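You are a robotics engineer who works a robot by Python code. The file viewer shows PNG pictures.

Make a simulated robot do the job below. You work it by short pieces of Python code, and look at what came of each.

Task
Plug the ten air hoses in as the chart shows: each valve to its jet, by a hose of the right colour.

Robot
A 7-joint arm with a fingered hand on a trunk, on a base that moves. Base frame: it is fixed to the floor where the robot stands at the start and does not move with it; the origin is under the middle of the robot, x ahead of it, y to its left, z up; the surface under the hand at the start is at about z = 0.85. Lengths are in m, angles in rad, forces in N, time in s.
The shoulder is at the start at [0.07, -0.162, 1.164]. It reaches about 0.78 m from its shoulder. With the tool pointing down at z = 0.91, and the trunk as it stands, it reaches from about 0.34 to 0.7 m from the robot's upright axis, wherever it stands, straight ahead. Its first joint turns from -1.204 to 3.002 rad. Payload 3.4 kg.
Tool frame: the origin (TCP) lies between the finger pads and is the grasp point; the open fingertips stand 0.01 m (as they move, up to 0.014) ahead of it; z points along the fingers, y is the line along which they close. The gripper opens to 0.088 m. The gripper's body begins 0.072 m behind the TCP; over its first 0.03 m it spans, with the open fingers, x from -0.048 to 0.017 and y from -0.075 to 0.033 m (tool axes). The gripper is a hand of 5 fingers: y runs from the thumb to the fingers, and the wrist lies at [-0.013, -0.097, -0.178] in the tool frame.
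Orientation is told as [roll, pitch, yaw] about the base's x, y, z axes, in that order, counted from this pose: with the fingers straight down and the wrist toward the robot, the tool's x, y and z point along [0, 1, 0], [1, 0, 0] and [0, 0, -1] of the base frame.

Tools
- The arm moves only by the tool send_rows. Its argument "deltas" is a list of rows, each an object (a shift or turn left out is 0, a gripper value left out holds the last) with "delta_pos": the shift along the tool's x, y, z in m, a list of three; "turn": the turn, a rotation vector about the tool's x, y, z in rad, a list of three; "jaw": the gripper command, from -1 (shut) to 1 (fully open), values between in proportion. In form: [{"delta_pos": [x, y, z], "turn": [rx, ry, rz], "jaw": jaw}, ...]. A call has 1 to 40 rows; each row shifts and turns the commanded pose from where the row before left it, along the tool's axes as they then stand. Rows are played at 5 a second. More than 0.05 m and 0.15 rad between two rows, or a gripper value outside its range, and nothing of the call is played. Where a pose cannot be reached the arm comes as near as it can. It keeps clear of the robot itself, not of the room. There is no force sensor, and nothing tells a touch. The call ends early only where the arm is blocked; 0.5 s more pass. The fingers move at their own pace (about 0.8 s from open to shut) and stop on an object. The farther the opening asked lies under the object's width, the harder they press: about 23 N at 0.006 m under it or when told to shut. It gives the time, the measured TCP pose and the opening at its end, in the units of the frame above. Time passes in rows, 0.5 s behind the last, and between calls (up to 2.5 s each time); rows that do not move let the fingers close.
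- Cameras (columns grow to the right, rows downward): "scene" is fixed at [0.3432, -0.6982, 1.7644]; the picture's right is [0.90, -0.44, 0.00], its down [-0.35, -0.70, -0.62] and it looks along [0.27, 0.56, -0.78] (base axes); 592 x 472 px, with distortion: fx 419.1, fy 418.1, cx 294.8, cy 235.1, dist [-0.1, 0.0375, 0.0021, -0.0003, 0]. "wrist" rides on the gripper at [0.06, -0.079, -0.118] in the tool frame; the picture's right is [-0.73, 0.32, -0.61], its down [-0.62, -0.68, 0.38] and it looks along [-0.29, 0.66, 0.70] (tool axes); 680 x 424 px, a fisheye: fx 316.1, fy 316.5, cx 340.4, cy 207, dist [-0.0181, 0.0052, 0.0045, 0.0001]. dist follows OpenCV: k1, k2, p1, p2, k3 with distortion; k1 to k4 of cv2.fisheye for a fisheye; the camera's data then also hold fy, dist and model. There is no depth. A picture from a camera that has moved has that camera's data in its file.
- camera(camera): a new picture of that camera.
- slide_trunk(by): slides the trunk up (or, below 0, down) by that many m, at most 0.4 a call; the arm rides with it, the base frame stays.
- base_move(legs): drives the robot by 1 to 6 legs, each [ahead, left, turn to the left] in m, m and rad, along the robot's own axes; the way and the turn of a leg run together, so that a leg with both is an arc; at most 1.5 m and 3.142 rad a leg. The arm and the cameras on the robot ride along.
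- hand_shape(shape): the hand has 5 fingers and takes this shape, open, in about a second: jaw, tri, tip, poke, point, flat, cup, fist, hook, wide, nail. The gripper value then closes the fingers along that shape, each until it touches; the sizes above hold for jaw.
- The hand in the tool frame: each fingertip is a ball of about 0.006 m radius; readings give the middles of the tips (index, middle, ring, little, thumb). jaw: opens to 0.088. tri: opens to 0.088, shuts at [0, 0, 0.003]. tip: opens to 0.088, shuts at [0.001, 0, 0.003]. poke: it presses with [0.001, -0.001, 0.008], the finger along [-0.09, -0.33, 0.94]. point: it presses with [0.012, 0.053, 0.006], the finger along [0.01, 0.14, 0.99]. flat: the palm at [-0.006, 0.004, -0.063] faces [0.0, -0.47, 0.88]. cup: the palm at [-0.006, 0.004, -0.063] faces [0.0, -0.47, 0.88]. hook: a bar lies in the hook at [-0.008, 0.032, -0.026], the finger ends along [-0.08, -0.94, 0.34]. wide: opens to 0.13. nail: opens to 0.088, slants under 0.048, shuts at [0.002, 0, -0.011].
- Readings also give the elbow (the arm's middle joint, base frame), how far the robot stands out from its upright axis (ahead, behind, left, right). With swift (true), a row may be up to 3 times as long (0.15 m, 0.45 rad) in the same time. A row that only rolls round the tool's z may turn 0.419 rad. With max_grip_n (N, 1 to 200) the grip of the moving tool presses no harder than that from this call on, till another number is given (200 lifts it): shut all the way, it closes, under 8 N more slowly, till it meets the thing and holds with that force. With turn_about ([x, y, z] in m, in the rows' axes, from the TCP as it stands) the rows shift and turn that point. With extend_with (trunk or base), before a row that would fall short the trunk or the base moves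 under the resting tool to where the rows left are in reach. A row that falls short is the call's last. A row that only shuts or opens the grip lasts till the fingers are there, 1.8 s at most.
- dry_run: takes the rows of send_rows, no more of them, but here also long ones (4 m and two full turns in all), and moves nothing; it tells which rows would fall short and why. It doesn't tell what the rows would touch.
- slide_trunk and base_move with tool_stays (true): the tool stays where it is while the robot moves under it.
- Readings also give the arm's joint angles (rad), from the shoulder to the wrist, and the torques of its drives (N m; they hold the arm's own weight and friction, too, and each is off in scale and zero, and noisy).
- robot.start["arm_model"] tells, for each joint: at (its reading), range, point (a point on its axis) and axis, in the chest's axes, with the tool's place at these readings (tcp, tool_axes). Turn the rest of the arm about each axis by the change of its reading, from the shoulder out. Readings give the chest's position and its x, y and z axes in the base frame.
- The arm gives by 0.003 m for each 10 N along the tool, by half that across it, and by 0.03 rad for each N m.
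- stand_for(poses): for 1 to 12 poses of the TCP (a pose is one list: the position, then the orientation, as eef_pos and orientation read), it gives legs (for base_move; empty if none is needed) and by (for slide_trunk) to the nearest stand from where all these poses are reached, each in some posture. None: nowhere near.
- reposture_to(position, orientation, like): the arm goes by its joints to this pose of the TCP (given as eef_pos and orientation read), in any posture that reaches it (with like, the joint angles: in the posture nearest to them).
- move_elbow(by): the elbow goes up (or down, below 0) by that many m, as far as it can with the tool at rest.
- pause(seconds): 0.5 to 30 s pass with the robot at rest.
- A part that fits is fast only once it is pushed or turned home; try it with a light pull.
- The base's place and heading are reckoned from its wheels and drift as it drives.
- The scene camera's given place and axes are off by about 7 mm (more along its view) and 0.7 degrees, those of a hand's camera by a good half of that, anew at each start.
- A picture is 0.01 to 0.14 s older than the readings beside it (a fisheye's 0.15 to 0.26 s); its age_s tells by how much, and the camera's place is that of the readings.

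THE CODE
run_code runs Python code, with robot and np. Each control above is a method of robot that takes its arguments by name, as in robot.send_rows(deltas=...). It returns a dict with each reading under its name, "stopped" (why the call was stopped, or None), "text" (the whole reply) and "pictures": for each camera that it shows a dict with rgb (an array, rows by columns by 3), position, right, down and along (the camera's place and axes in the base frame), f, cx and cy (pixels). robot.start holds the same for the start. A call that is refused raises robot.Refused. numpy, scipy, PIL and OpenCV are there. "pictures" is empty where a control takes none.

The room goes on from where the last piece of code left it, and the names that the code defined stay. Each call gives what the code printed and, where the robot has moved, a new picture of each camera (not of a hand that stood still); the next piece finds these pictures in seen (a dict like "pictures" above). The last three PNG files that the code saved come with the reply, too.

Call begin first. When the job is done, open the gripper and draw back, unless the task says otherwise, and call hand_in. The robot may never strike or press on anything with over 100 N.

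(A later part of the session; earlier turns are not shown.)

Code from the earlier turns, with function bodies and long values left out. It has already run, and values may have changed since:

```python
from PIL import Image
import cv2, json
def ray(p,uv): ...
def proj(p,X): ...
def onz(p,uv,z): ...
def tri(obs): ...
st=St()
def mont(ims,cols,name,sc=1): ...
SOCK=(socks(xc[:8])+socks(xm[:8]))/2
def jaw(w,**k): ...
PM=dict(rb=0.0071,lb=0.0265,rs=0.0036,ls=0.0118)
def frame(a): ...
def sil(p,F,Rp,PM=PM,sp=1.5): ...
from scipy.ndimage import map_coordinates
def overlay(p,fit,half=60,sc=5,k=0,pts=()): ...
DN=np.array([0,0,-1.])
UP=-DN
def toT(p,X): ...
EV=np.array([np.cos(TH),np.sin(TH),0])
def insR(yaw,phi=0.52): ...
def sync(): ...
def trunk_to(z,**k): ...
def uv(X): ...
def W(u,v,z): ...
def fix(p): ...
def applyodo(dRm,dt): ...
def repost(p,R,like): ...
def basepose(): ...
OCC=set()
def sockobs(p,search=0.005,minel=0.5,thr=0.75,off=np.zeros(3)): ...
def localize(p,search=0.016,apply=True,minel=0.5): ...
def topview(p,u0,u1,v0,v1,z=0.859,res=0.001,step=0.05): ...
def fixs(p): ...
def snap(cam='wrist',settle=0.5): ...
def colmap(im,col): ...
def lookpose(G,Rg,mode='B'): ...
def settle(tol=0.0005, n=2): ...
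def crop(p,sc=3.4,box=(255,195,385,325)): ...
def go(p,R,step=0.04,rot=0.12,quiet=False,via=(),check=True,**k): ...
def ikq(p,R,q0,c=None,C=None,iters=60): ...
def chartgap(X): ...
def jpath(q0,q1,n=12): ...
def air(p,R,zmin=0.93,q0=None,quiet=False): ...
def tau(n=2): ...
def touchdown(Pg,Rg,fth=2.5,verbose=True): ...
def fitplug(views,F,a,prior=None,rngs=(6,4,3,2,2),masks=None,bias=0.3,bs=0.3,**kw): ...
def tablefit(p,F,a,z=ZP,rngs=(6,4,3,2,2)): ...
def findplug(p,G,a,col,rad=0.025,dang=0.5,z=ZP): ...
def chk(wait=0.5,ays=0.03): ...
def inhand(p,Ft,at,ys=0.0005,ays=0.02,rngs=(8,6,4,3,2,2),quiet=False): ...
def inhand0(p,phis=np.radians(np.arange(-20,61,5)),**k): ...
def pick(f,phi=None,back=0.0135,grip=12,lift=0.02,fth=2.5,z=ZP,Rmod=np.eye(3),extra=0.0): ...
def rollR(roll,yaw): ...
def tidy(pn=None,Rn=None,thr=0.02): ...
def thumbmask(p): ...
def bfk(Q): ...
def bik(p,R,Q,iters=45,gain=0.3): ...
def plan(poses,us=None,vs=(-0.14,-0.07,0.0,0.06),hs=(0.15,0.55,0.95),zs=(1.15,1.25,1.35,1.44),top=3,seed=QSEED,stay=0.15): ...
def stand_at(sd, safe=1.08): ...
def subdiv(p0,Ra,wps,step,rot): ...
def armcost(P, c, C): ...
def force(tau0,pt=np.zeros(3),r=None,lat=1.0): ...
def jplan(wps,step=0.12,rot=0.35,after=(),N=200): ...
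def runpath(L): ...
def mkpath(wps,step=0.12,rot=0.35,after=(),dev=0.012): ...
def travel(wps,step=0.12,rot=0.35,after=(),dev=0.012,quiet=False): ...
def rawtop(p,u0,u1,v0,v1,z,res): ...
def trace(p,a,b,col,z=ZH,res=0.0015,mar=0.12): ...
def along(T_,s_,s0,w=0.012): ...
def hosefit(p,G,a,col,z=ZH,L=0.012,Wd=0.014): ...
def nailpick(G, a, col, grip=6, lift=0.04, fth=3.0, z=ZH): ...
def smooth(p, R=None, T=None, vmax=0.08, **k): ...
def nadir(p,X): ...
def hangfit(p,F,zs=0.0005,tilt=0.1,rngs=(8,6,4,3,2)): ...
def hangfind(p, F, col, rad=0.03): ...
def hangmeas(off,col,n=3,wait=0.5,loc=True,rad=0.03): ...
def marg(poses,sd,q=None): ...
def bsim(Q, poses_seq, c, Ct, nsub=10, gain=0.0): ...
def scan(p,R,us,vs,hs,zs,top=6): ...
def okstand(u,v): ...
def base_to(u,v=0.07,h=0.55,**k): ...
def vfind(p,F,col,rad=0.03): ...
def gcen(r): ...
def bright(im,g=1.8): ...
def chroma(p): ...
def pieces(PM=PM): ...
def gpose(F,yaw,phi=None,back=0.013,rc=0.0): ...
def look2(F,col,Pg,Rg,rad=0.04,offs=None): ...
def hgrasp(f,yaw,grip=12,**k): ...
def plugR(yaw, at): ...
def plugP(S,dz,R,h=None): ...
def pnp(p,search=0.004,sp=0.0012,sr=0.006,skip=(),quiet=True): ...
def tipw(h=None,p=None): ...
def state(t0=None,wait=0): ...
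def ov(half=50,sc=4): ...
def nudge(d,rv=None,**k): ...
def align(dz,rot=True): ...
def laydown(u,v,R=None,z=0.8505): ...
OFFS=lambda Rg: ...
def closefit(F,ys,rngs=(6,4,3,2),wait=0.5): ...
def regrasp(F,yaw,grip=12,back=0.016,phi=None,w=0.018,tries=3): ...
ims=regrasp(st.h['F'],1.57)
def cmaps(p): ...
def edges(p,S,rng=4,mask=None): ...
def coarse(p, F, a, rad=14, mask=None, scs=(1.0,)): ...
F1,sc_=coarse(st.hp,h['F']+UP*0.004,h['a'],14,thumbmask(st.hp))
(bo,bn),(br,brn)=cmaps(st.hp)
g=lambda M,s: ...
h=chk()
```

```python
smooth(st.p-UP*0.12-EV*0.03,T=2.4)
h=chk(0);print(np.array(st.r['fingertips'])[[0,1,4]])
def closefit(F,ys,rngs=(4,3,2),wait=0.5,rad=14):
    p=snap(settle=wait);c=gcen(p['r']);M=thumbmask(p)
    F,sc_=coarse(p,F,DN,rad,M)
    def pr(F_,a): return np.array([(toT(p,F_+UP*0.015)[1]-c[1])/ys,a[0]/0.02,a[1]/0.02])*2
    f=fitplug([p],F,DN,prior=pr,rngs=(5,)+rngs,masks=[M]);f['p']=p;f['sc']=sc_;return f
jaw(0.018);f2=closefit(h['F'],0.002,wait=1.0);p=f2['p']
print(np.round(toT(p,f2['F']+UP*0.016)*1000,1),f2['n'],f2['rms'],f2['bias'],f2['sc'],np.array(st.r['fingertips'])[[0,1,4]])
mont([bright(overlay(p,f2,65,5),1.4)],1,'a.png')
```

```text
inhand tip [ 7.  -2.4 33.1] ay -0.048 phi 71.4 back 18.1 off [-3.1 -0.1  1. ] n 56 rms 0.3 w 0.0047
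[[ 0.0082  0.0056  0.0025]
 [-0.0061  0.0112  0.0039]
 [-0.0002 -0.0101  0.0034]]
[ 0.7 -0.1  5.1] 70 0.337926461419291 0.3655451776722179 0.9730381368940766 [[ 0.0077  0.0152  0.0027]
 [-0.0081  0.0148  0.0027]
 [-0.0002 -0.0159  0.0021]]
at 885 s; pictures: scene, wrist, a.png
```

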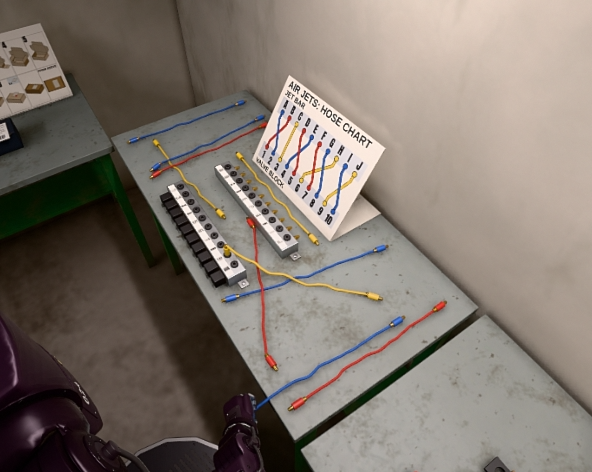

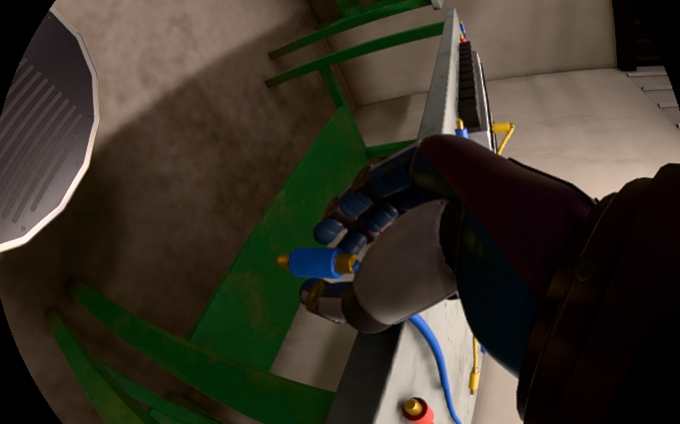

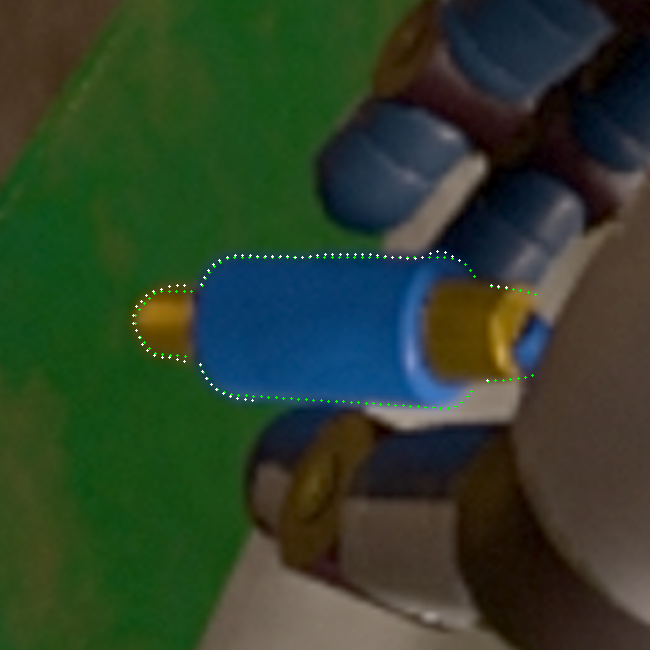

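```python
def regrasp(F,yaw,grip=12,back=0.016,phi=None,w=0.014,tries=3,rc=-0.0007,rad=14):
    ims=[]
    for k in range(tries):
        jaw(w)
        for it in range(3):
            f2=closefit(F,0.001,wait=0.8 if it==0 else 0.5,rad=rad);p=f2['p'];F=f2['F']
            ph=np.arctan2(*(p['fR'].T@DN)[[2,0]]);g=np.array([0.0,0,0.003])+np.array([-np.sin(ph),0,np.cos(ph)])*rc
            e=toT(p,F+UP*back)-g;e[1]=0;d=p['fR']@e
            print('pre-close err',np.round(uv(d)*1000,1),'tilt',np.round(uv(f2['a'])[:2],2),f2['n'],round(f2['rms'],2),round(f2['bias'],2),round(f2['sc'],2))
            if np.linalg.norm(d)>0.012 or f2['n']<35: mont(ims+[bright(overlay(p,f2,65,3),1.4)],4,'a.png');raise RuntimeError('far off')
            if np.hypot(*d[:2])<0.0007 and abs(d[2])<0.0015: break
            nudge(d)
        ims.append(bright(overlay(p,f2,65,3),1.4))
        jaw(0.0,max_grip_n=grip);p=snap(settle=0.8)
        st.h=h=inhand(p,toT(p,F),p['fR'].T@DN,ays=0.1);st.hp=p;ims.append(bright(overlay(p,st.h,65,3),1.4));ft=np.array(st.r['fingertips'])[[0,1,4]];print(ft.round(4).tolist())
        if abs(ft[0,1]-ft[1,1])<0.003 and st.r['grip_width']>0.004: break
        F=h['F']
    else: mont(ims,4,'a.png');raise RuntimeError('grasp not centred')
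    return ims
ims=regrasp(f2['F'],1.57)
mont(ims,4,'a.png')
```

```text
pre-close err [ 0.   1.5 -3.3] tilt [ 0.02 -0.02] 71 0.23 0.42 0.78
pre-close err [0.  0.8 0.2] tilt [0.02 0.  ] 64 0.27 0.43 0.75
pre-close err [ 0.   0.8 -0.2] tilt [0.04 0.01] 65 0.33 0.44 0.76
inhand tip [10.3 -3.7 29.9] ay -0.113 phi 71.0 back 18.0 off [ 0.3  0.  -0.1] n 71 rms 0.3 w 0.0074
[[0.0089, 0.0097, 0.0019], [-0.0076, 0.0093, 0.0021], [-0.0002, -0.01, 0.0009]]
at 892 s; pictures: scene, wrist, a.png
```

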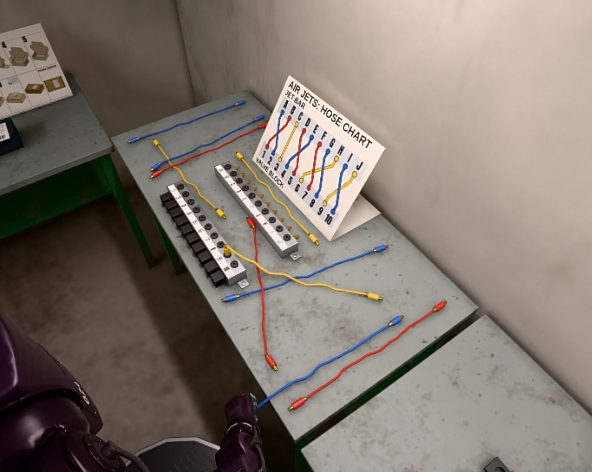

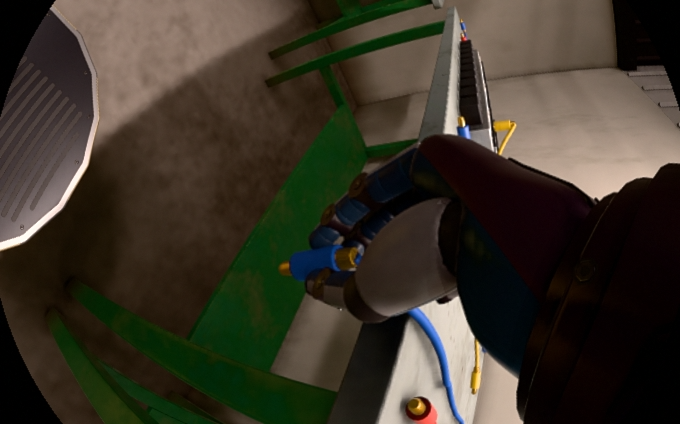

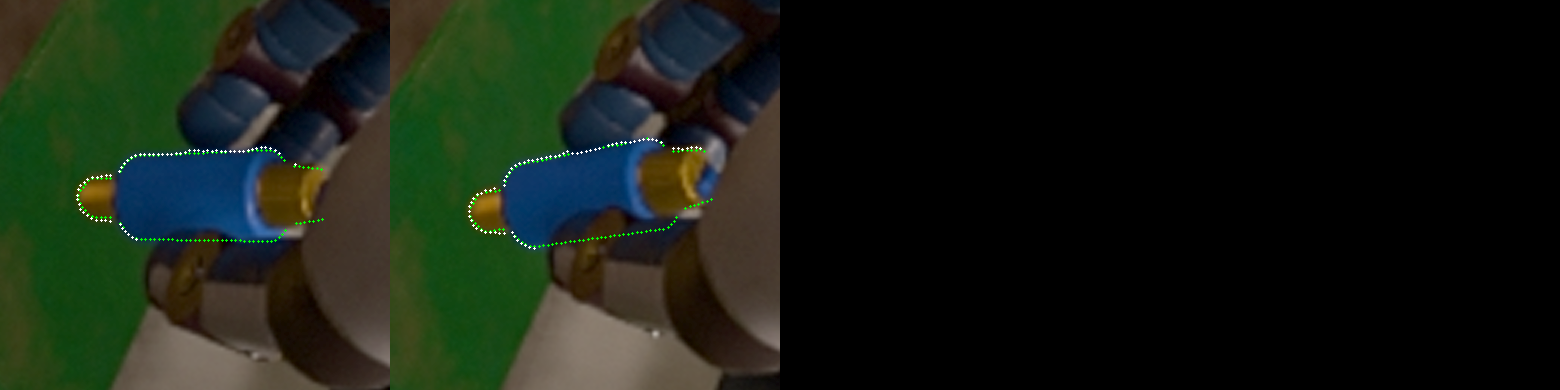

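```python
smooth(st.p+UP*0.15+EV*0.03,T=3)
h=chk(0)
base_to(0.52,-0.14,0.25,tool_stays=True)
trunk_to(1.44)
R=plugR(1.45,st.h['at'])
smooth(W(0.45,0.35,1.29),R,T=5)
h=chk(1.0);print(st.r['joint angles'],np.array(st.r['fingertips'])[[0,1,4]].tolist())
```

```text
inhand tip [ 7.4 -1.2 31.4] ay -0.032 phi 77.7 back 18.5 off [ 0.6  0.  -0.1] n 64 rms 0.45 w 0.0073
base u,v,h [ 0.519 -0.136  0.243] stop None
inhand tip [ 7.7 -1.7 30.8] ay -0.046 phi 77.2 back 18.0 off [ 0.8 -0.  -0.2] n 66 rms 0.49 w 0.0072
[1.344, 0.578, -1.185, 1.897, 1.335, -1.175, -0.14] [[0.0089, 0.0097, 0.0019], [-0.0076, 0.0093, 0.0021], [-0.0002, -0.01, 0.0009]]
at 908 s; pictures: scene, wrist
```

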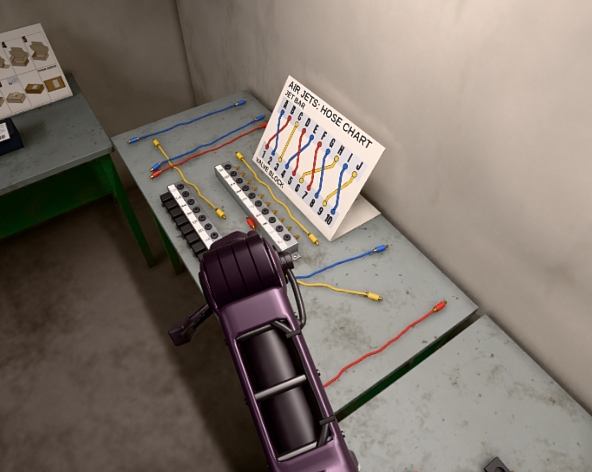

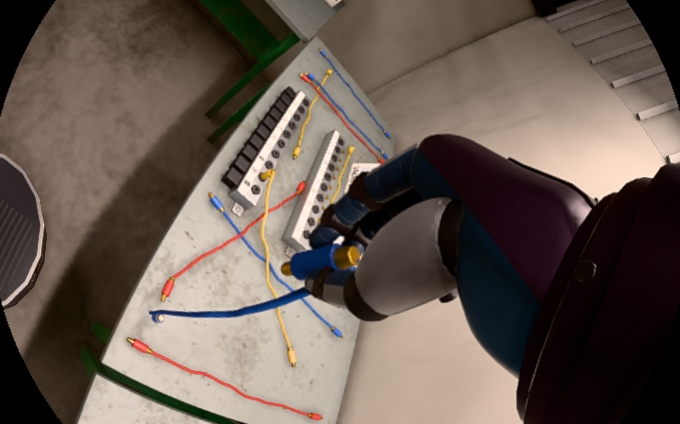

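```python
st.si=9;S=SOCK[9]
smooth(W(0.45,0.25,1.29),T=3)
base_to(0.24,-0.13,0.30)
print(uv(st.p));trunk_to(1.30)
R=plugR(1.4,st.h['at'])
smooth(W(0.145,0.27,1.0),R,T=4)
h=chk(1.0)
R=plugR(1.4,st.h['at'])
smooth(plugP(S,0.05,R),R,T=4)
h=chk(0.5);localize(st.hp,search=0.02,minel=0.4);state();print(st.r['joint angles'])
mont([ov(70,5)],1,'a.png')
```

```text
base u,v,h [ 0.242 -0.129  0.3  ] stop None
[0.157  0.2517 1.2903]
inhand tip [ 7.4 -1.7 30.7] ay -0.046 phi 77.8 back 17.8 off [ 0.8 -0.  -0.2] n 61 rms 0.48 w 0.0072
inhand tip [ 6.7 -0.1 31.9] ay -0.004 phi 79.6 back 18.4 off [ 1.2  0.1 -0.2] n 52 rms 0.25 w 0.0071
localize n 9 shift mm [-7.1637 -0.4121] rot 0.0074 rms mm 0.22
tip-S [-5.7  2.1 47.8] a [0.037 0.042] tt [ 6.7 -0.2 31.9] phi 79.6 F [0. 0. 0.] lag [-0.9  1.  -1.2] w 0.0071 n 51
[1.189, 0.433, -1.464, 1.295, 1.358, -0.709, -0.496]
at 931 s; pictures: scene, wrist, a.png
```

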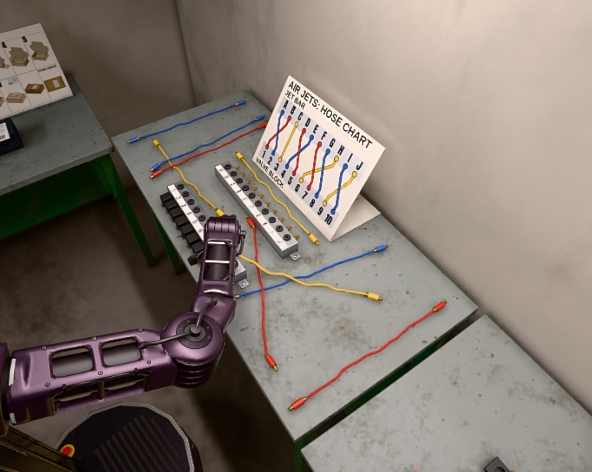

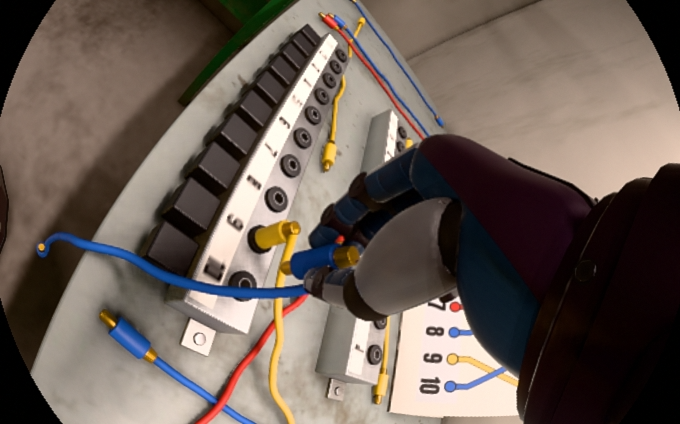

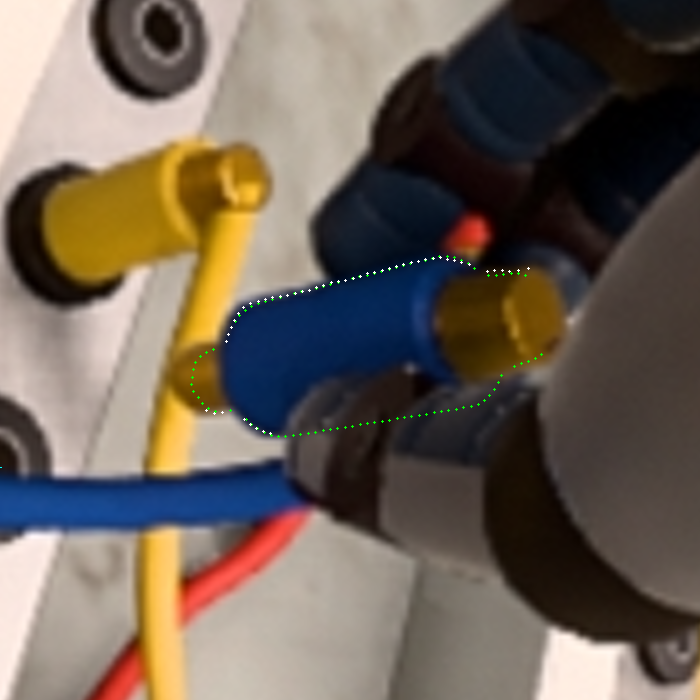

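```python
R=plugR(1.0,st.h['at'])
smooth(plugP(S,0.016,R),R,T=3)
state(wait=0.5)
mont([ov(70,5)],1,'a.png');print(st.r['joint angles'])
```

```text
tip-S [-1.2  0.3 15.6] a [-0.049 -0.012] tt [ 7.7 -1.2 31.3] phi 77.0 F [0. 0. 0.] lag [ 0.1  0.8 -0.7] w 0.0071 n 62
[1.138, 0.37, -1.492, 1.292, 0.887, -0.766, 0.206]
at 938 s; pictures: scene, wrist, a.png
```

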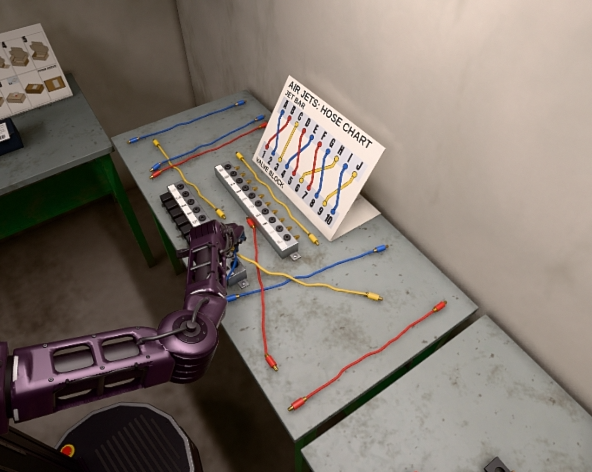

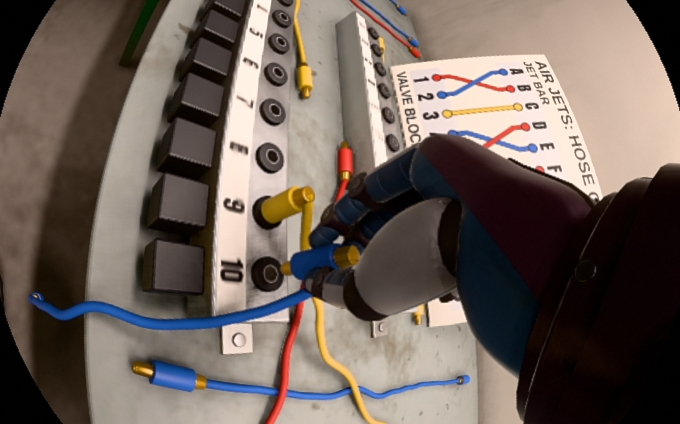

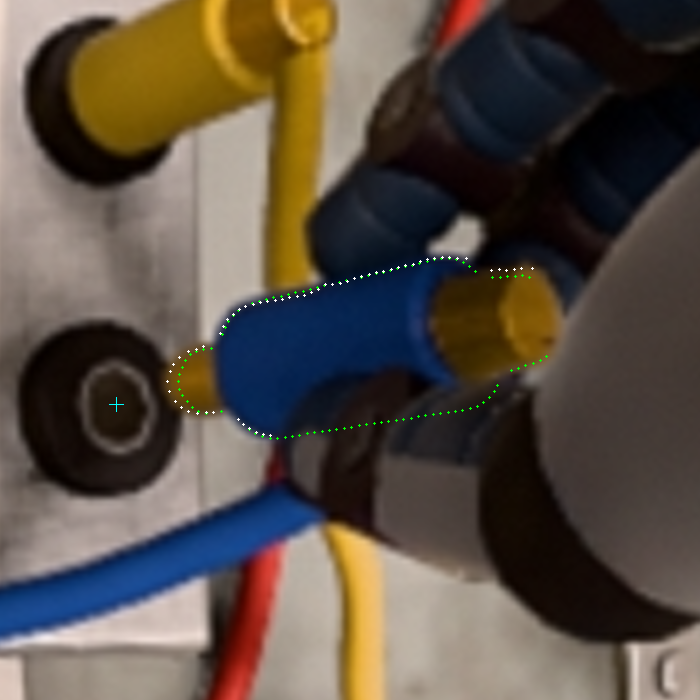

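```python
p=st.hp;ims=[]
for ph in (66,70,74):
    at=np.array([np.cos(np.radians(ph)),-0.1,np.sin(np.radians(ph))]);at/=np.linalg.norm(at)
    h=inhand(p,gcen(p['r'])+at*0.018,at,ays=0.1,rngs=(6,5,4,4,4,3));ims.append(overlay(p,h,50,5));print(h['bias'])
mont(ims,3,'a.png')
```

```text
inhand tip [ 9.1 -2.8 30.2] ay -0.095 phi 73.8 back 17.5 off [ 0.9  0.1 -0.2] n 69 rms 0.48 w 0.0071
0.03376387230408051
inhand tip [ 9.1 -2.8 30.2] ay -0.095 phi 73.8 back 17.5 off [ 0.9  0.1 -0.2] n 69 rms 0.48 w 0.0071
0.033711800860109
inhand tip [ 9.1 -2.8 30.2] ay -0.095 phi 73.8 back 17.5 off [ 0.9  0.1 -0.2] n 69 rms 0.48 w 0.0071
0.03397855463841132
at 938 s; pictures: a.png
```

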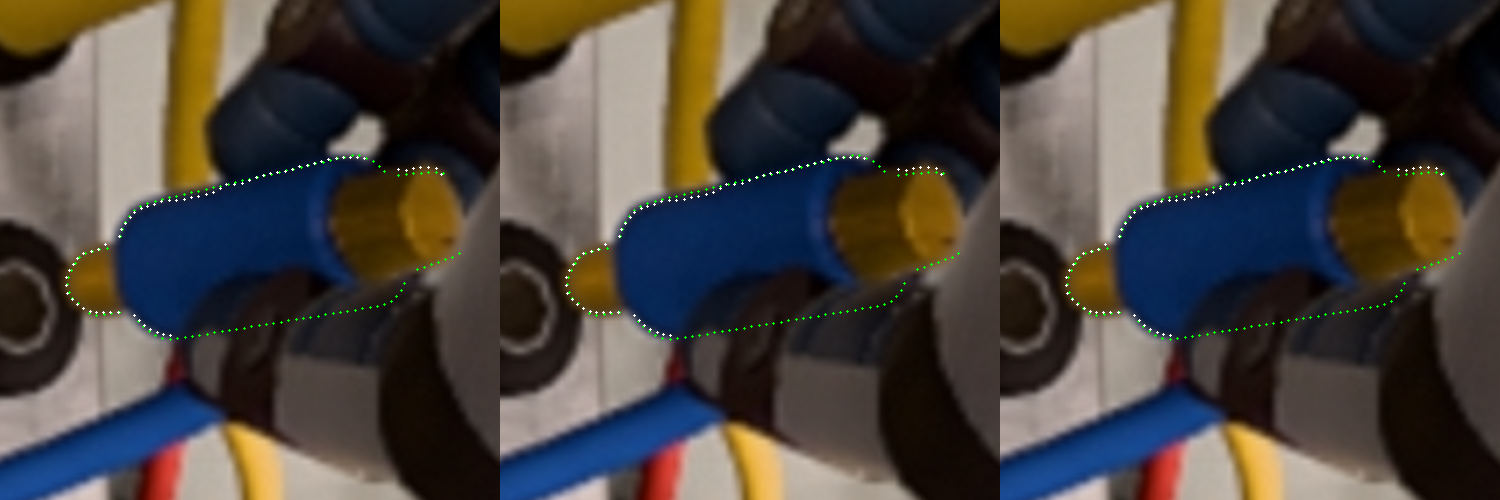

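```python
st.nostem=False
_edges0=edges
def edges(p,S,rng=4,mask=None):
    return _edges0(p,[x for x in S if not(st.nostem and x[0]==1)],rng,mask)
def chk(wait=0.5,ays=0.1):
    p=snap(settle=wait);h=inhand(p,st.h['Ft'],st.h['at'],ays=ays,rngs=(6,5,4,3,3));st.h=h;st.hp=p;return h
def state(t0=None,wait=0,pr=True):
    p=snap(settle=wait);h=inhand(p,st.h['Ft'],st.h['at'],ays=0.1,rngs=(6,5,4,3,3),quiet=True);st.h=h;st.hp=p
    x=pnp(p,skip=(st.si,));t,a=tipw();S=SOCK[st.si]
    F=force(t0) if t0 is not None else np.zeros(3)
    if pr: print('tip',np.round(uv(t-S)*1000,1),'a',np.round(uv(a)[:2],2),'tt',np.round(h['tt']*1000,1),'phi',round(np.degrees(h['phi'])),'F',np.round(F,1),'z',round((p['fp'][2]-S[2])*1000,1),'w',st.r['grip_width'],'n',h['n'],round(h['rms'],2))
    return t-S,F
def approach():
    st.nostem=False
    align(0.007);state(wait=0.5)
    for k in range(3):
        align(0.003,k==0);d,F=state(wait=0.5)
        if np.hypot(*d[:2])<0.0006: break
    return ov()
def push(fmax=24,grip=18):
    S=SOCK[st.si];nudge(DN*0.001);st.t0=t0=tau();ims=[];z0=st.hp['fp'][2];st.nostem=True;hard=False;dep=[]
    for k in range(18):
        nudge(DN*0.002);d,F=state(t0);dep.append(-d[2])
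        if k%3==1: ims.append(ov())
        if not hard and F[2]>5:
            if -d[2]<0.0012 and F[2]>7: print('NOT ENTERED');ims.append(ov());return False,ims
            if -d[2]>0.002: st.r=robot.send_rows(deltas=[{'jaw':-1}],max_grip_n=grip);hard=True
        if F[2]>fmax or (-d[2]>0.0105 and F[2]>18): break
    ims.append(ov());return dep[-1]>0.0098,ims
st.h=h
i0=approach()
ok,ims=push();print(ok)
mont([i0]+ims,4,'a.png')
```

```text
tip [ 0.1 -0.5  7.3] a [ 0.01 -0.  ] tt [ 9.1 -3.  30.2] phi 74 F [0. 0. 0.] z 39.0 w 0.0071 n 63 0.52
tip [ 0.  -0.7  2.9] a [-0.   -0.02] tt [ 9.5 -3.3 29.9] phi 73 F [0. 0. 0.] z 34.5 w 0.0071 n 65 0.46
tip [ 0.8 -0.6  2.5] a [ 0.01 -0.01] tt [ 9.3 -3.4 30. ] phi 74 F [0. 0. 0.] z 34.1 w 0.0071 n 66 0.45
tip [-0.2  0.1  2.8] a [ 0.   -0.02] tt [ 9.5 -3.4 29.8] phi 73 F [0. 0. 0.] z 34.3 w 0.0072 n 65 0.55
tip [-0.2  2.2  1. ] a [0.01 0.05] tt [ 7.9 -2.7 30.6] phi 77 F [-0.7 -1.   2.3] z 32.7 w 0.0072 n 50 0.26
tip [-0.4  2.   1.1] a [-0.    0.03] tt [ 8.5 -2.8 29.5] phi 75 F [-1.5 -1.1  7.5] z 31.9 w 0.0072 n 50 0.28
NOT ENTERED
False
at 948 s; pictures: scene, wrist, a.png
```

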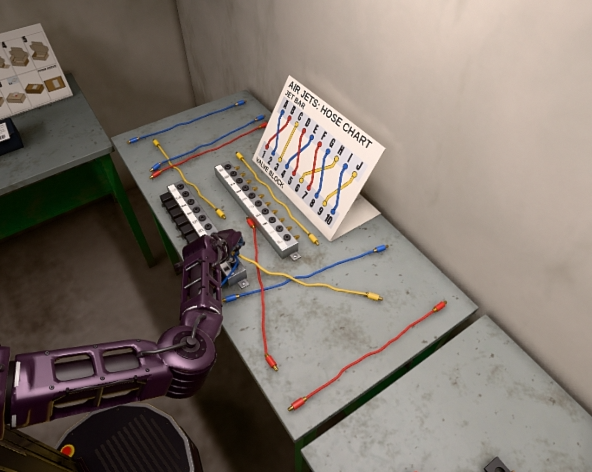

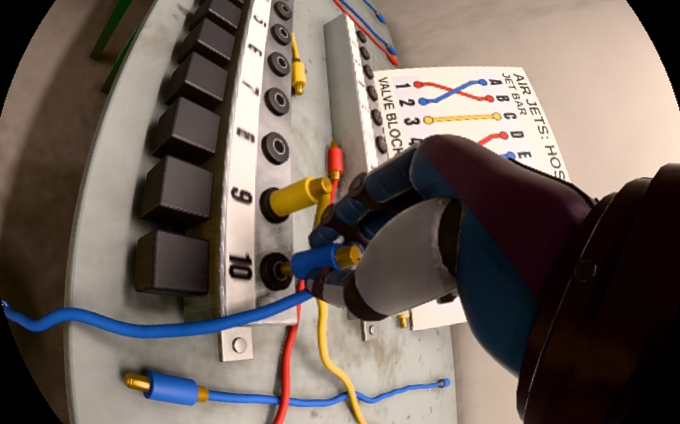

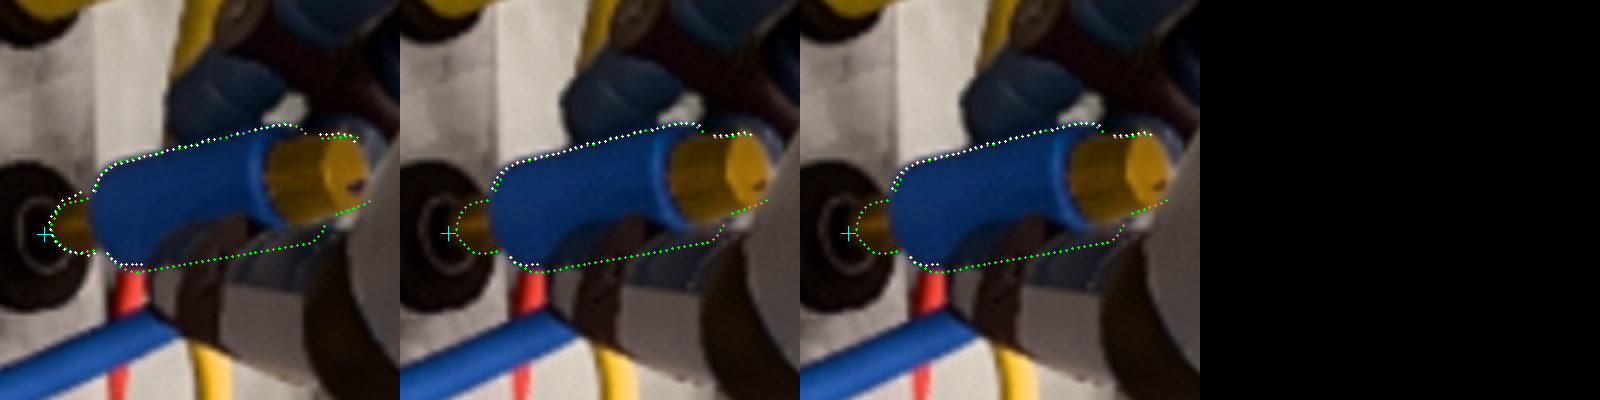

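```python
_gcen0=gcen
def gcen(r):
    c=_gcen0(r)
    return c+np.array([0,0.001,0]) if r['shape']=='tri' else c
nudge(UP*0.008);st.nostem=False;state(wait=0.5)
i0=approach()
ok,ims=push();print(ok)
mont([i0]+ims,4,'a.png')
```

```text
tip [-0.4  2.6  5.5] a [ 0.01 -0.01] tt [ 8.6 -2.5 31.2] phi 74 F [0. 0. 0.] z 38.1 w 0.0069 n 66 0.4
tip [-0.1 -0.3  7.6] a [ 0.   -0.01] tt [ 8.6 -2.6 31.1] phi 74 F [0. 0. 0.] z 39.9 w 0.0069 n 63 0.42
tip [0.3 0.6 3. ] a [0.01 0.02] tt [ 8.2 -2.6 31.6] phi 75 F [0. 0. 0.] z 35.7 w 0.0069 n 66 0.38
tip [-0.6  0.6  2.4] a [0.01 0.03] tt [ 8.  -2.6 31.7] phi 75 F [0. 0. 0.] z 35.1 w 0.0069 n 64 0.28
tip [0.8 0.4 2.6] a [0.01 0.02] tt [ 8.2 -2.6 31.6] phi 75 F [0. 0. 0.] z 35.3 w 0.0069 n 66 0.32
tip [ 0.5  0.4 -0.2] a [0.01 0.05] tt [ 7.6 -2.3 31.9] phi 76 F [ 0.7  0.3 -0.4] z 32.6 w 0.0069 n 47 0.36
tip [ 0.9 -0.9 -1.2] a [0.02 0.03] tt [ 7.8 -2.9 31.5] phi 76 F [ 1.6  1.5 -0.4] z 31.4 w 0.0069 n 51 0.36
tip [ 0.1  0.1 -2.2] a [0.02 0.03] tt [ 7.7 -2.8 31.6] phi 76 F [0.5 0.3 2.4] z 30.3 w 0.0069 n 47 0.34
tip [ 0.3 -0.2 -3.1] a [0.01 0.03] tt [ 7.7 -2.7 31.4] phi 76 F [ 0.1 -0.2  5.2] z 29.3 w 0.0069 n 50 0.26
tip [ 0.7 -0.9 -5.2] a [0.05 0.05] tt [ 7.  -3.1 30.6] phi 78 F [-0.4  0.8  5.5] z 26.4 w 0.006 n 47 0.38
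tip [ 0.8 -1.3 -5.4] a [0.05 0.04] tt [ 7.2 -3.4 30.8] phi 77 F [-0.8  0.5  7.6] z 26.3 w 0.0061 n 45 0.37
tip [ 0.2  0.4 -6.9] a [0.05 0.05] tt [ 6.6 -2.5 31.7] phi 78 F [-0.3  0.4  9.3] z 25.4 w 0.0061 n 47 0.38
tip [ 0.4  0.1 -7.7] a [0.06 0.03] tt [ 6.7 -2.6 31.9] phi 77 F [-0.5 -0.  11.4] z 24.9 w 0.0064 n 50 0.46
tip [ 0.3  0.1 -8. ] a [0.06 0.02] tt [ 6.7 -2.8 31.5] phi 76 F [-0.2 -0.3 13.1] z 24.2 w 0.0065 n 51 0.37
tip [ 0.4  0.4 -8.5] a [0.07 0.03] tt [ 6.3 -2.8 31.6] phi 77 F [ 0.1 -0.9 14.8] z 23.6 w 0.0062 n 50 0.31
tip [-0.   1.2 -9.3] a [0.07 0.04] tt [ 6.  -2.7 31.7] phi 78 F [ 2.6 -0.2 16.3] z 22.9 w 0.0063 n 50 0.36
tip [  0.7  -1.2 -12.3] a [ 0.06 -0.01] tt [ 7.2 -4.1 30.2] phi 75 F [ 2.4 -0.1 13.4] z 18.9 w 0.0068 n 45 0.5
tip [  0.7  -1.  -12.3] a [ 0.06 -0.  ] tt [ 7.1 -4.1 30.2] phi 75 F [ 1.3 -1.9 16.9] z 18.9 w 0.0068 n 53 0.51
tip [  0.6  -0.7 -12.5] a [0.06 0.01] tt [ 6.9 -3.8 30.3] phi 75 F [ 1.4 -2.4 20.7] z 18.8 w 0.0069 n 53 0.37
True
at 966 s; pictures: scene, wrist, a.png
```

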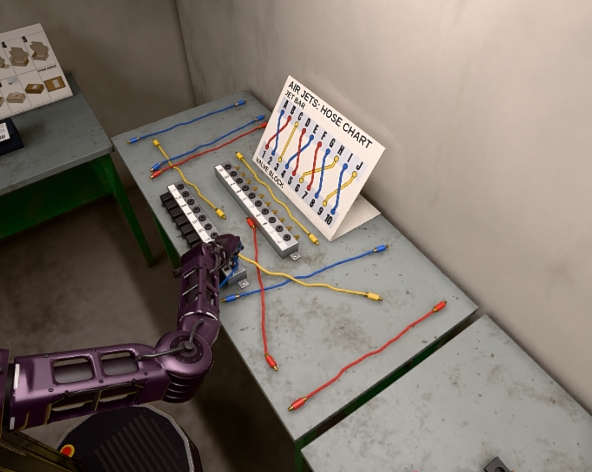

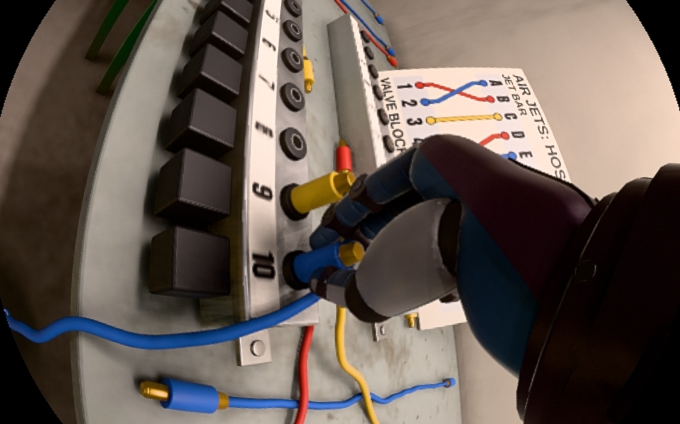

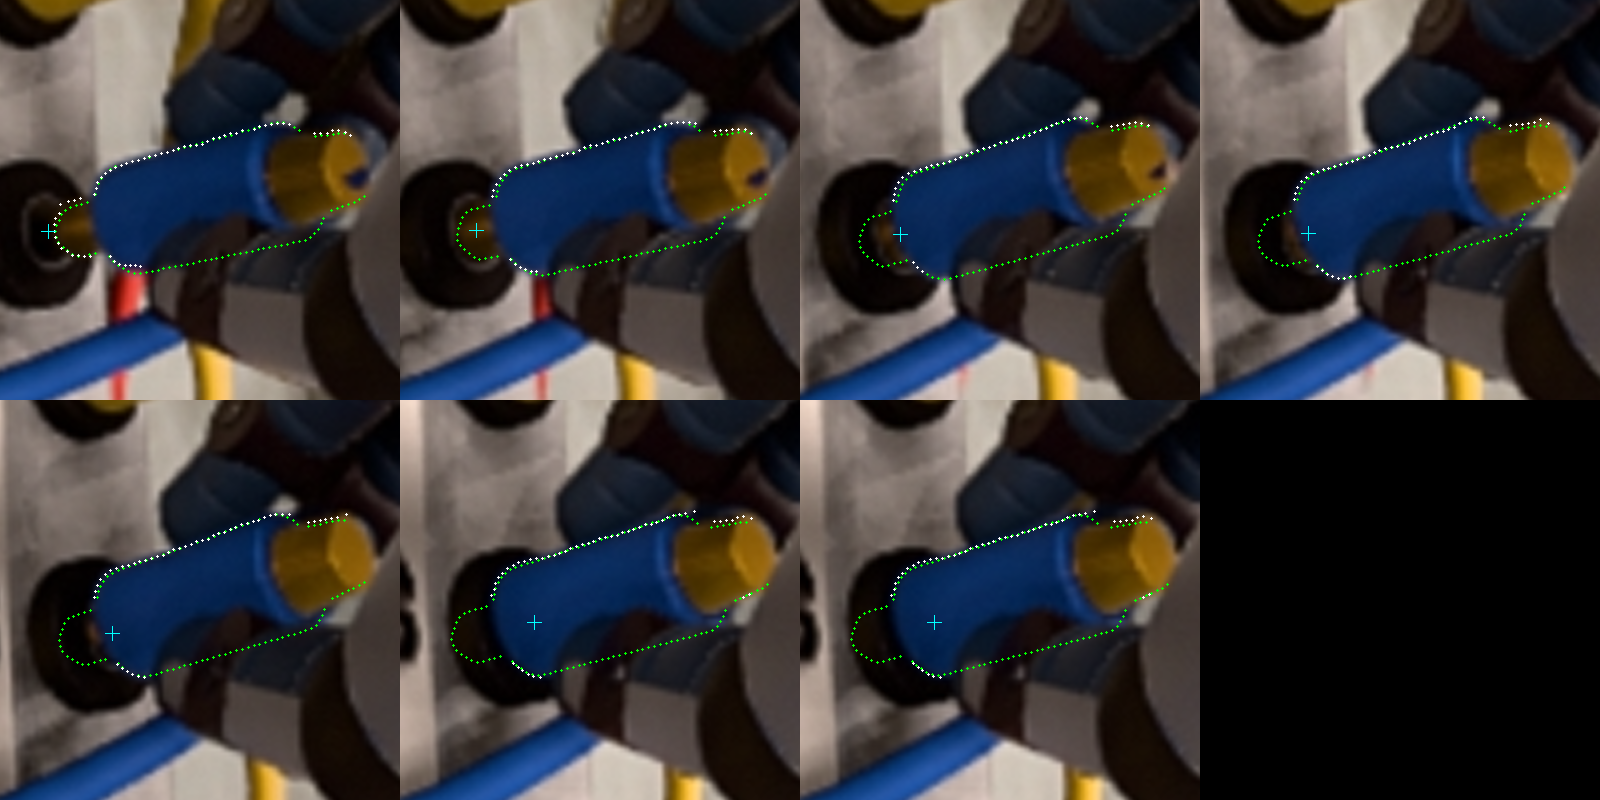

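```python
def finish(up=0.07):
    S=SOCK[st.si];t0=st.t0;st.nostem=True
    F=force(t0);n=max(0.002,min(0.011,F[2]*0.00045));nudge(UP*n,max_grip_n=14);tot=0
    for k in range(8):
        F=force(t0)
        if F[2]<-3.5: break
        nudge(UP*0.0018)
    d,F=state(t0);held=d[2]<-0.0095;print('pull',round(F[2],1),'N depth',round(-d[2]*1000,1),'HELD' if held else 'CAME OUT')
    if not held: raise RuntimeError('plug came out')
    nudge(DN*0.002);jaw(0.022);OCC.add(st.si)
    smooth(st.p+UP*0.025,T=1.4);p=snap();pnp(p)
    f=fitplug([p],S+UP*0.0003,DN,prior=lambda F_,a:np.r_[(F_-S)[:2]/0.0003,a[:2]/0.02],masks=[thumbmask(p)],rngs=(4,3,2))
    print('seat: face over collar mm',round((f['F'][2]-S[2])*1000,1),'n',f['n'],round(f['rms'],2));st.nostem=False
    im=overlay(p,f,50,4,0,[S]);smooth(st.p+UP*(up-0.025),T=1.6);return im
mont([finish()],1,'a.png')
```

```text
tip [  0.6  -0.8 -12.2] a [0.04 0.  ] tt [ 8.2 -3.4 31.9] phi 75 F [ 0.4  3.5 -4.4] z 20.8 w 0.0053 n 50 0.34
pull -4.4 N depth 12.2 HELD
seat: face over collar mm -0.4 n 50 0.48
at 976 s; pictures: scene, wrist, a.png
```

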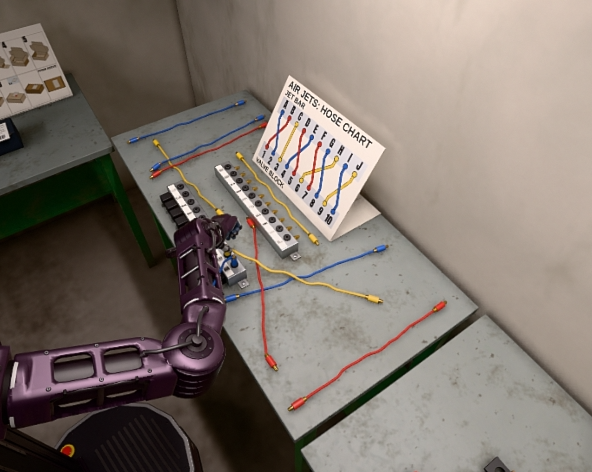

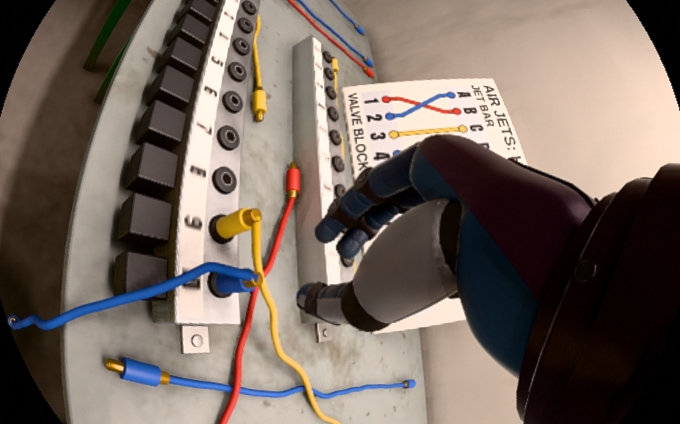

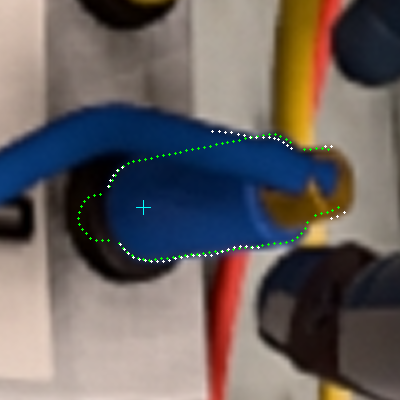

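```python
p=snap(settle=0)
for z in (0.60,0.65): print(uv(onz(p,[(13,322)],z)[0]))
Fh=W(0.15,0.31,0.62)
for phi in (0.85,1.13):
  for yaw in (1.57,1.1):
    print(phi,yaw);Pg,Rg=gpose(Fh,yaw,phi)
    plan([(Pg+UP*0.1-EV*0.1,Rg),(Pg,Rg)],vs=(-0.3,-0.22,-0.14),hs=(0.15,0.4,0.65,0.95),zs=(0.9,1.0,1.1,1.2),top=2)
```

```text
[0.1942 0.3065 0.6   ]
[0.192  0.3089 0.65  ]
0.85 1.57
stand [ 0.35 -0.14  0.65  1.2 ] m 0.52 [[0.1, 0.4, -1.0, 1.8, -0.4, -0.9, -0.0], [0.3, 0.3, -0.9, 1.1, -0.5, -0.4, 0.1]]
stand [ 0.25 -0.22  0.15  1.1 ] m 0.49 [[0.6, 0.4, -1.3, 1.9, 0.2, -0.9, -0.3], [0.7, 0.2, -1.3, 1.2, 0.4, -0.4, -0.6]]
0.85 1.1
stand [ 0.1492 -0.14    0.15    1.2   ] m 0.52 [[-0.0, 0.4, -1.0, 1.9, -0.5, -0.9, -0.0], [0.2, 0.2, -1.0, 1.2, -0.6, -0.5, 0.2]]
stand [ 0.1492 -0.22    0.4     1.2   ] m 0.52 [[0.0, 0.6, -0.9, 1.9, -0.4, -0.9, 0.1], [0.3, 0.3, -0.8, 1.1, -0.5, -0.4, 0.3]]
1.13 1.57
stand [ 0.25 -0.22  0.15  1.1 ] m 0.5 [[0.8, 0.4, -1.4, 1.9, 0.6, -0.9, -0.2], [0.8, 0.2, -1.3, 1.1, 1.0, -0.5, -0.9]]
stand [ 0.15 -0.22  0.15  1.2 ] m 0.51 [[0.6, 0.6, -1.2, 1.7, 0.7, -0.6, -0.7], [0.6, 0.1, -0.9, 0.6, 1.6, -0.5, -2.0]]
1.13 1.1
stand [ 0.1495 -0.22    0.4     1.2   ] m 0.53 [[0.2, 0.7, -1.0, 1.9, 0.0, -0.9, 0.2], [0.4, 0.5, -1.0, 1.1, 0.2, -0.4, 0.0]]
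stand [ 0.1495 -0.22    0.65    1.2   ] m 0.5 [[0.0, 0.9, -0.8, 2.0, -0.1, -0.9, 0.5], [0.3, 0.7, -0.9, 1.3, -0.0, -0.4, 0.4]]
at 976 s; pictures: none, as the robot has not moved
```

```python
smooth(st.p+UP*0.04,T=1.4)
base_to(0.28,-0.21,0.22)
Rg=insR(1.57,0.85)
go(W(0.2,0.2,0.95),Rg,step=0.03,rot=0.1)
trunk_to(1.12);print(uv(st.p))
jaw(0.04)
go(W(0.19,0.21,0.70),Rg,step=0.03)
p=snap();Image.fromarray(bright(p['rgb'],1.5)).resize((1360,848),Image.BICUBIC).save('a.png')
```

```text
base u,v,h [ 0.279 -0.208  0.219] stop None
t 981.7 uvz [0.199  0.2021 0.9516] err [2.  1.2 1.6] w 0.0205 q [ 0.96  0.55 -1.71  2.12  0.04 -0.97  0.22]
[0.1995 0.2027 0.7723]
t 986.1 uvz [0.1901 0.2083 0.7009] err [-1.7 -0.3  0.9] w 0.0386 q [ 0.83  0.49 -1.72  1.86 -0.11 -0.78  0.26]
at 987 s; pictures: scene, wrist, a.png
```

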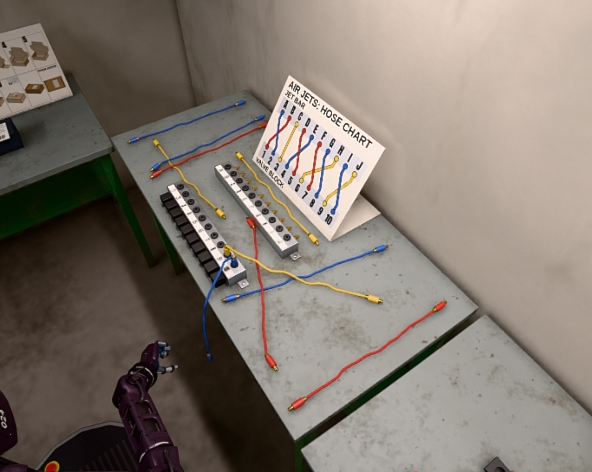

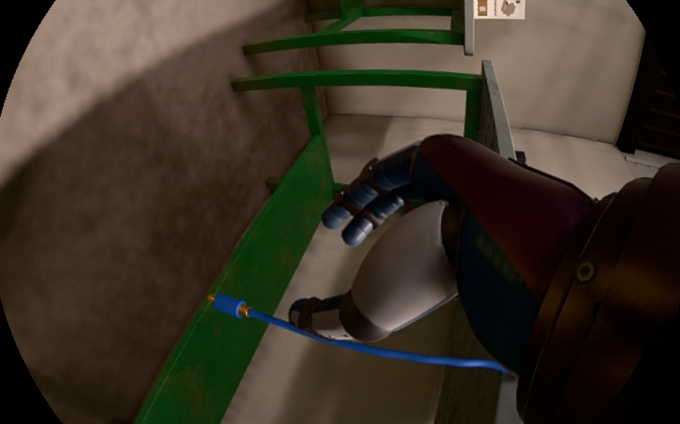

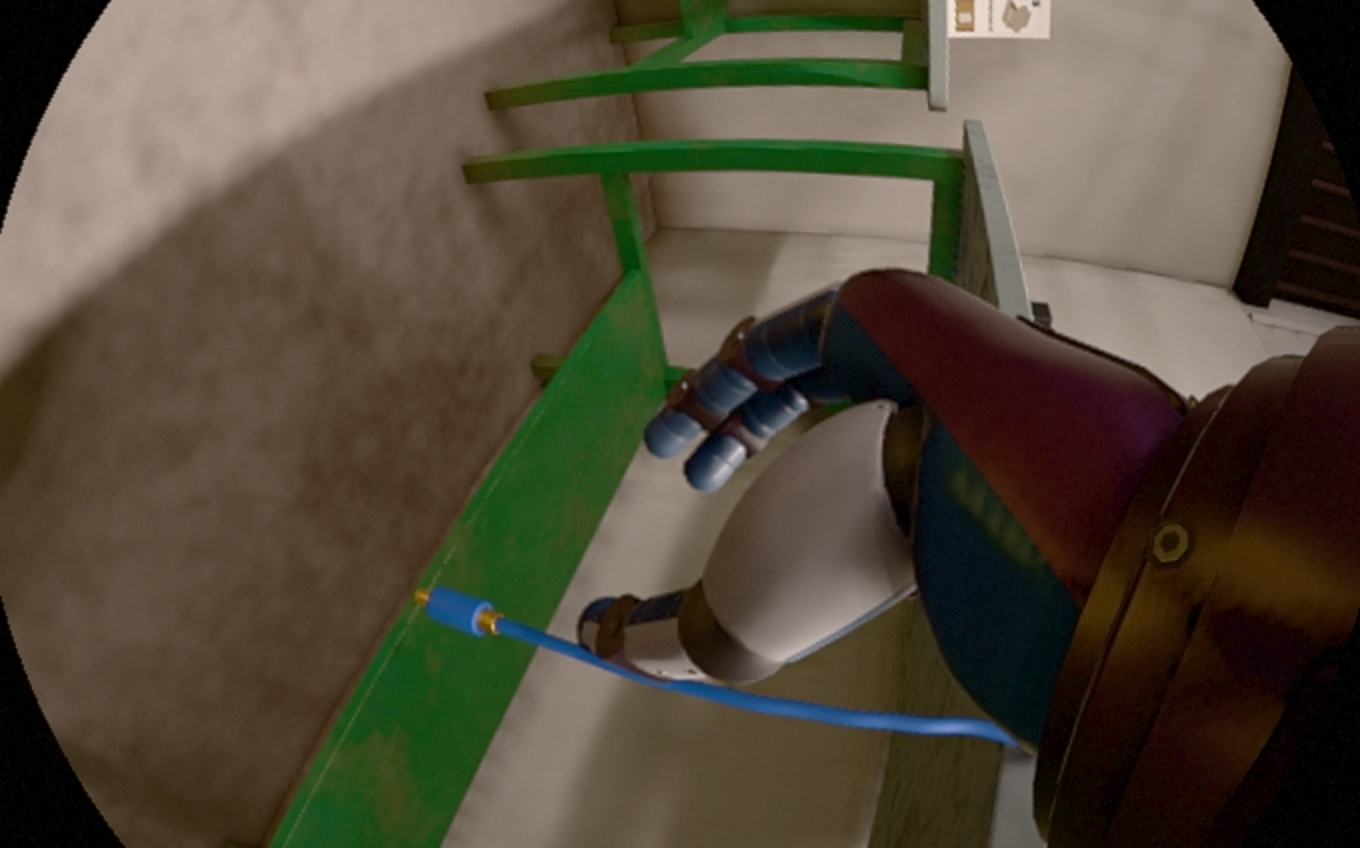

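```python
ps=snap('scene',0)
X,e=tri([(p,np.array([228,305.])),(ps,np.array([210,358.]))]);print(uv(X),e)
F1,sc_=coarse(p,X-UP*0.013,DN,15,thumbmask(p),scs=(0.9,1,1.1))
f=fitplug([p],F1,DN,prior=lambda F_,a:np.array([(F_-X+UP*0.013)@ray(p,proj(p,X))[0]/0.004,a[0]/0.02,a[1]/0.02]),rngs=(5,3,2),masks=[thumbmask(p)])
print(uv(f['F']),uv(f['a']),f['n'],f['rms'],f['bias'],sc_)
Fh=f['F'];Pg,Rg=gpose(Fh,1.57,0.85,0.016)
go(Pg-EV*0.05,Rg,step=0.02)
p1=snap();F1,sc_=coarse(p1,Fh,DN,20,thumbmask(p1),scs=(0.93,1,1.07))
f=fitplug([p,p1],F1,DN,prior=lambda F_,a:np.array([a[0]/0.02,a[1]/0.02]),rngs=(8,5,3,2),masks=[thumbmask(p),thumbmask(p1)])
print(uv(f['F']),uv(f['a']),f['n'],f['rms'],f['bias'],sc_)
f1=fitplug([p1],F1,DN,prior=lambda F_,a:np.array([a[0]/0.01,a[1]/0.01]),rngs=(5,4,3,2,2),masks=[thumbmask(p1)])
print(uv(f1['F']),uv(f1['a']),f1['n'],f1['rms'],f1['bias'])
mont([bright(overlay(p,f,50,4,0),1.4),bright(overlay(p1,f,50,4,1),1.4),bright(overlay(p1,f1,50,4,0),1.4)],3,'a.png')
```

```text
[0.1965 0.3024 0.5907] [3.322828405166197, 0.9981870183740459]
[0.1938 0.3018 0.5814] [ 0.006   0.0054 -1.    ] 59 0.17905747468222707 0.3472502354888677 0.7477438168164564
t 988.3 uvz [0.1955 0.2513 0.6013] err [ 1.5 -1.5  1.5] w 0.0386 q [ 0.67  0.35 -1.64  1.33 -0.32 -0.4   0.36]
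[0.1931 0.3035 0.5799] [ 0.0075  0.0006 -1.    ] 60 0.1778309207081637 0.39879512621869334 0.0983653663196475
[0.1904 0.3126 0.571 ] [ 0.0002  0.0001 -1.    ] 2 0.32048676065961423 0.299984680177536
at 989 s; pictures: scene, wrist, a.png
```

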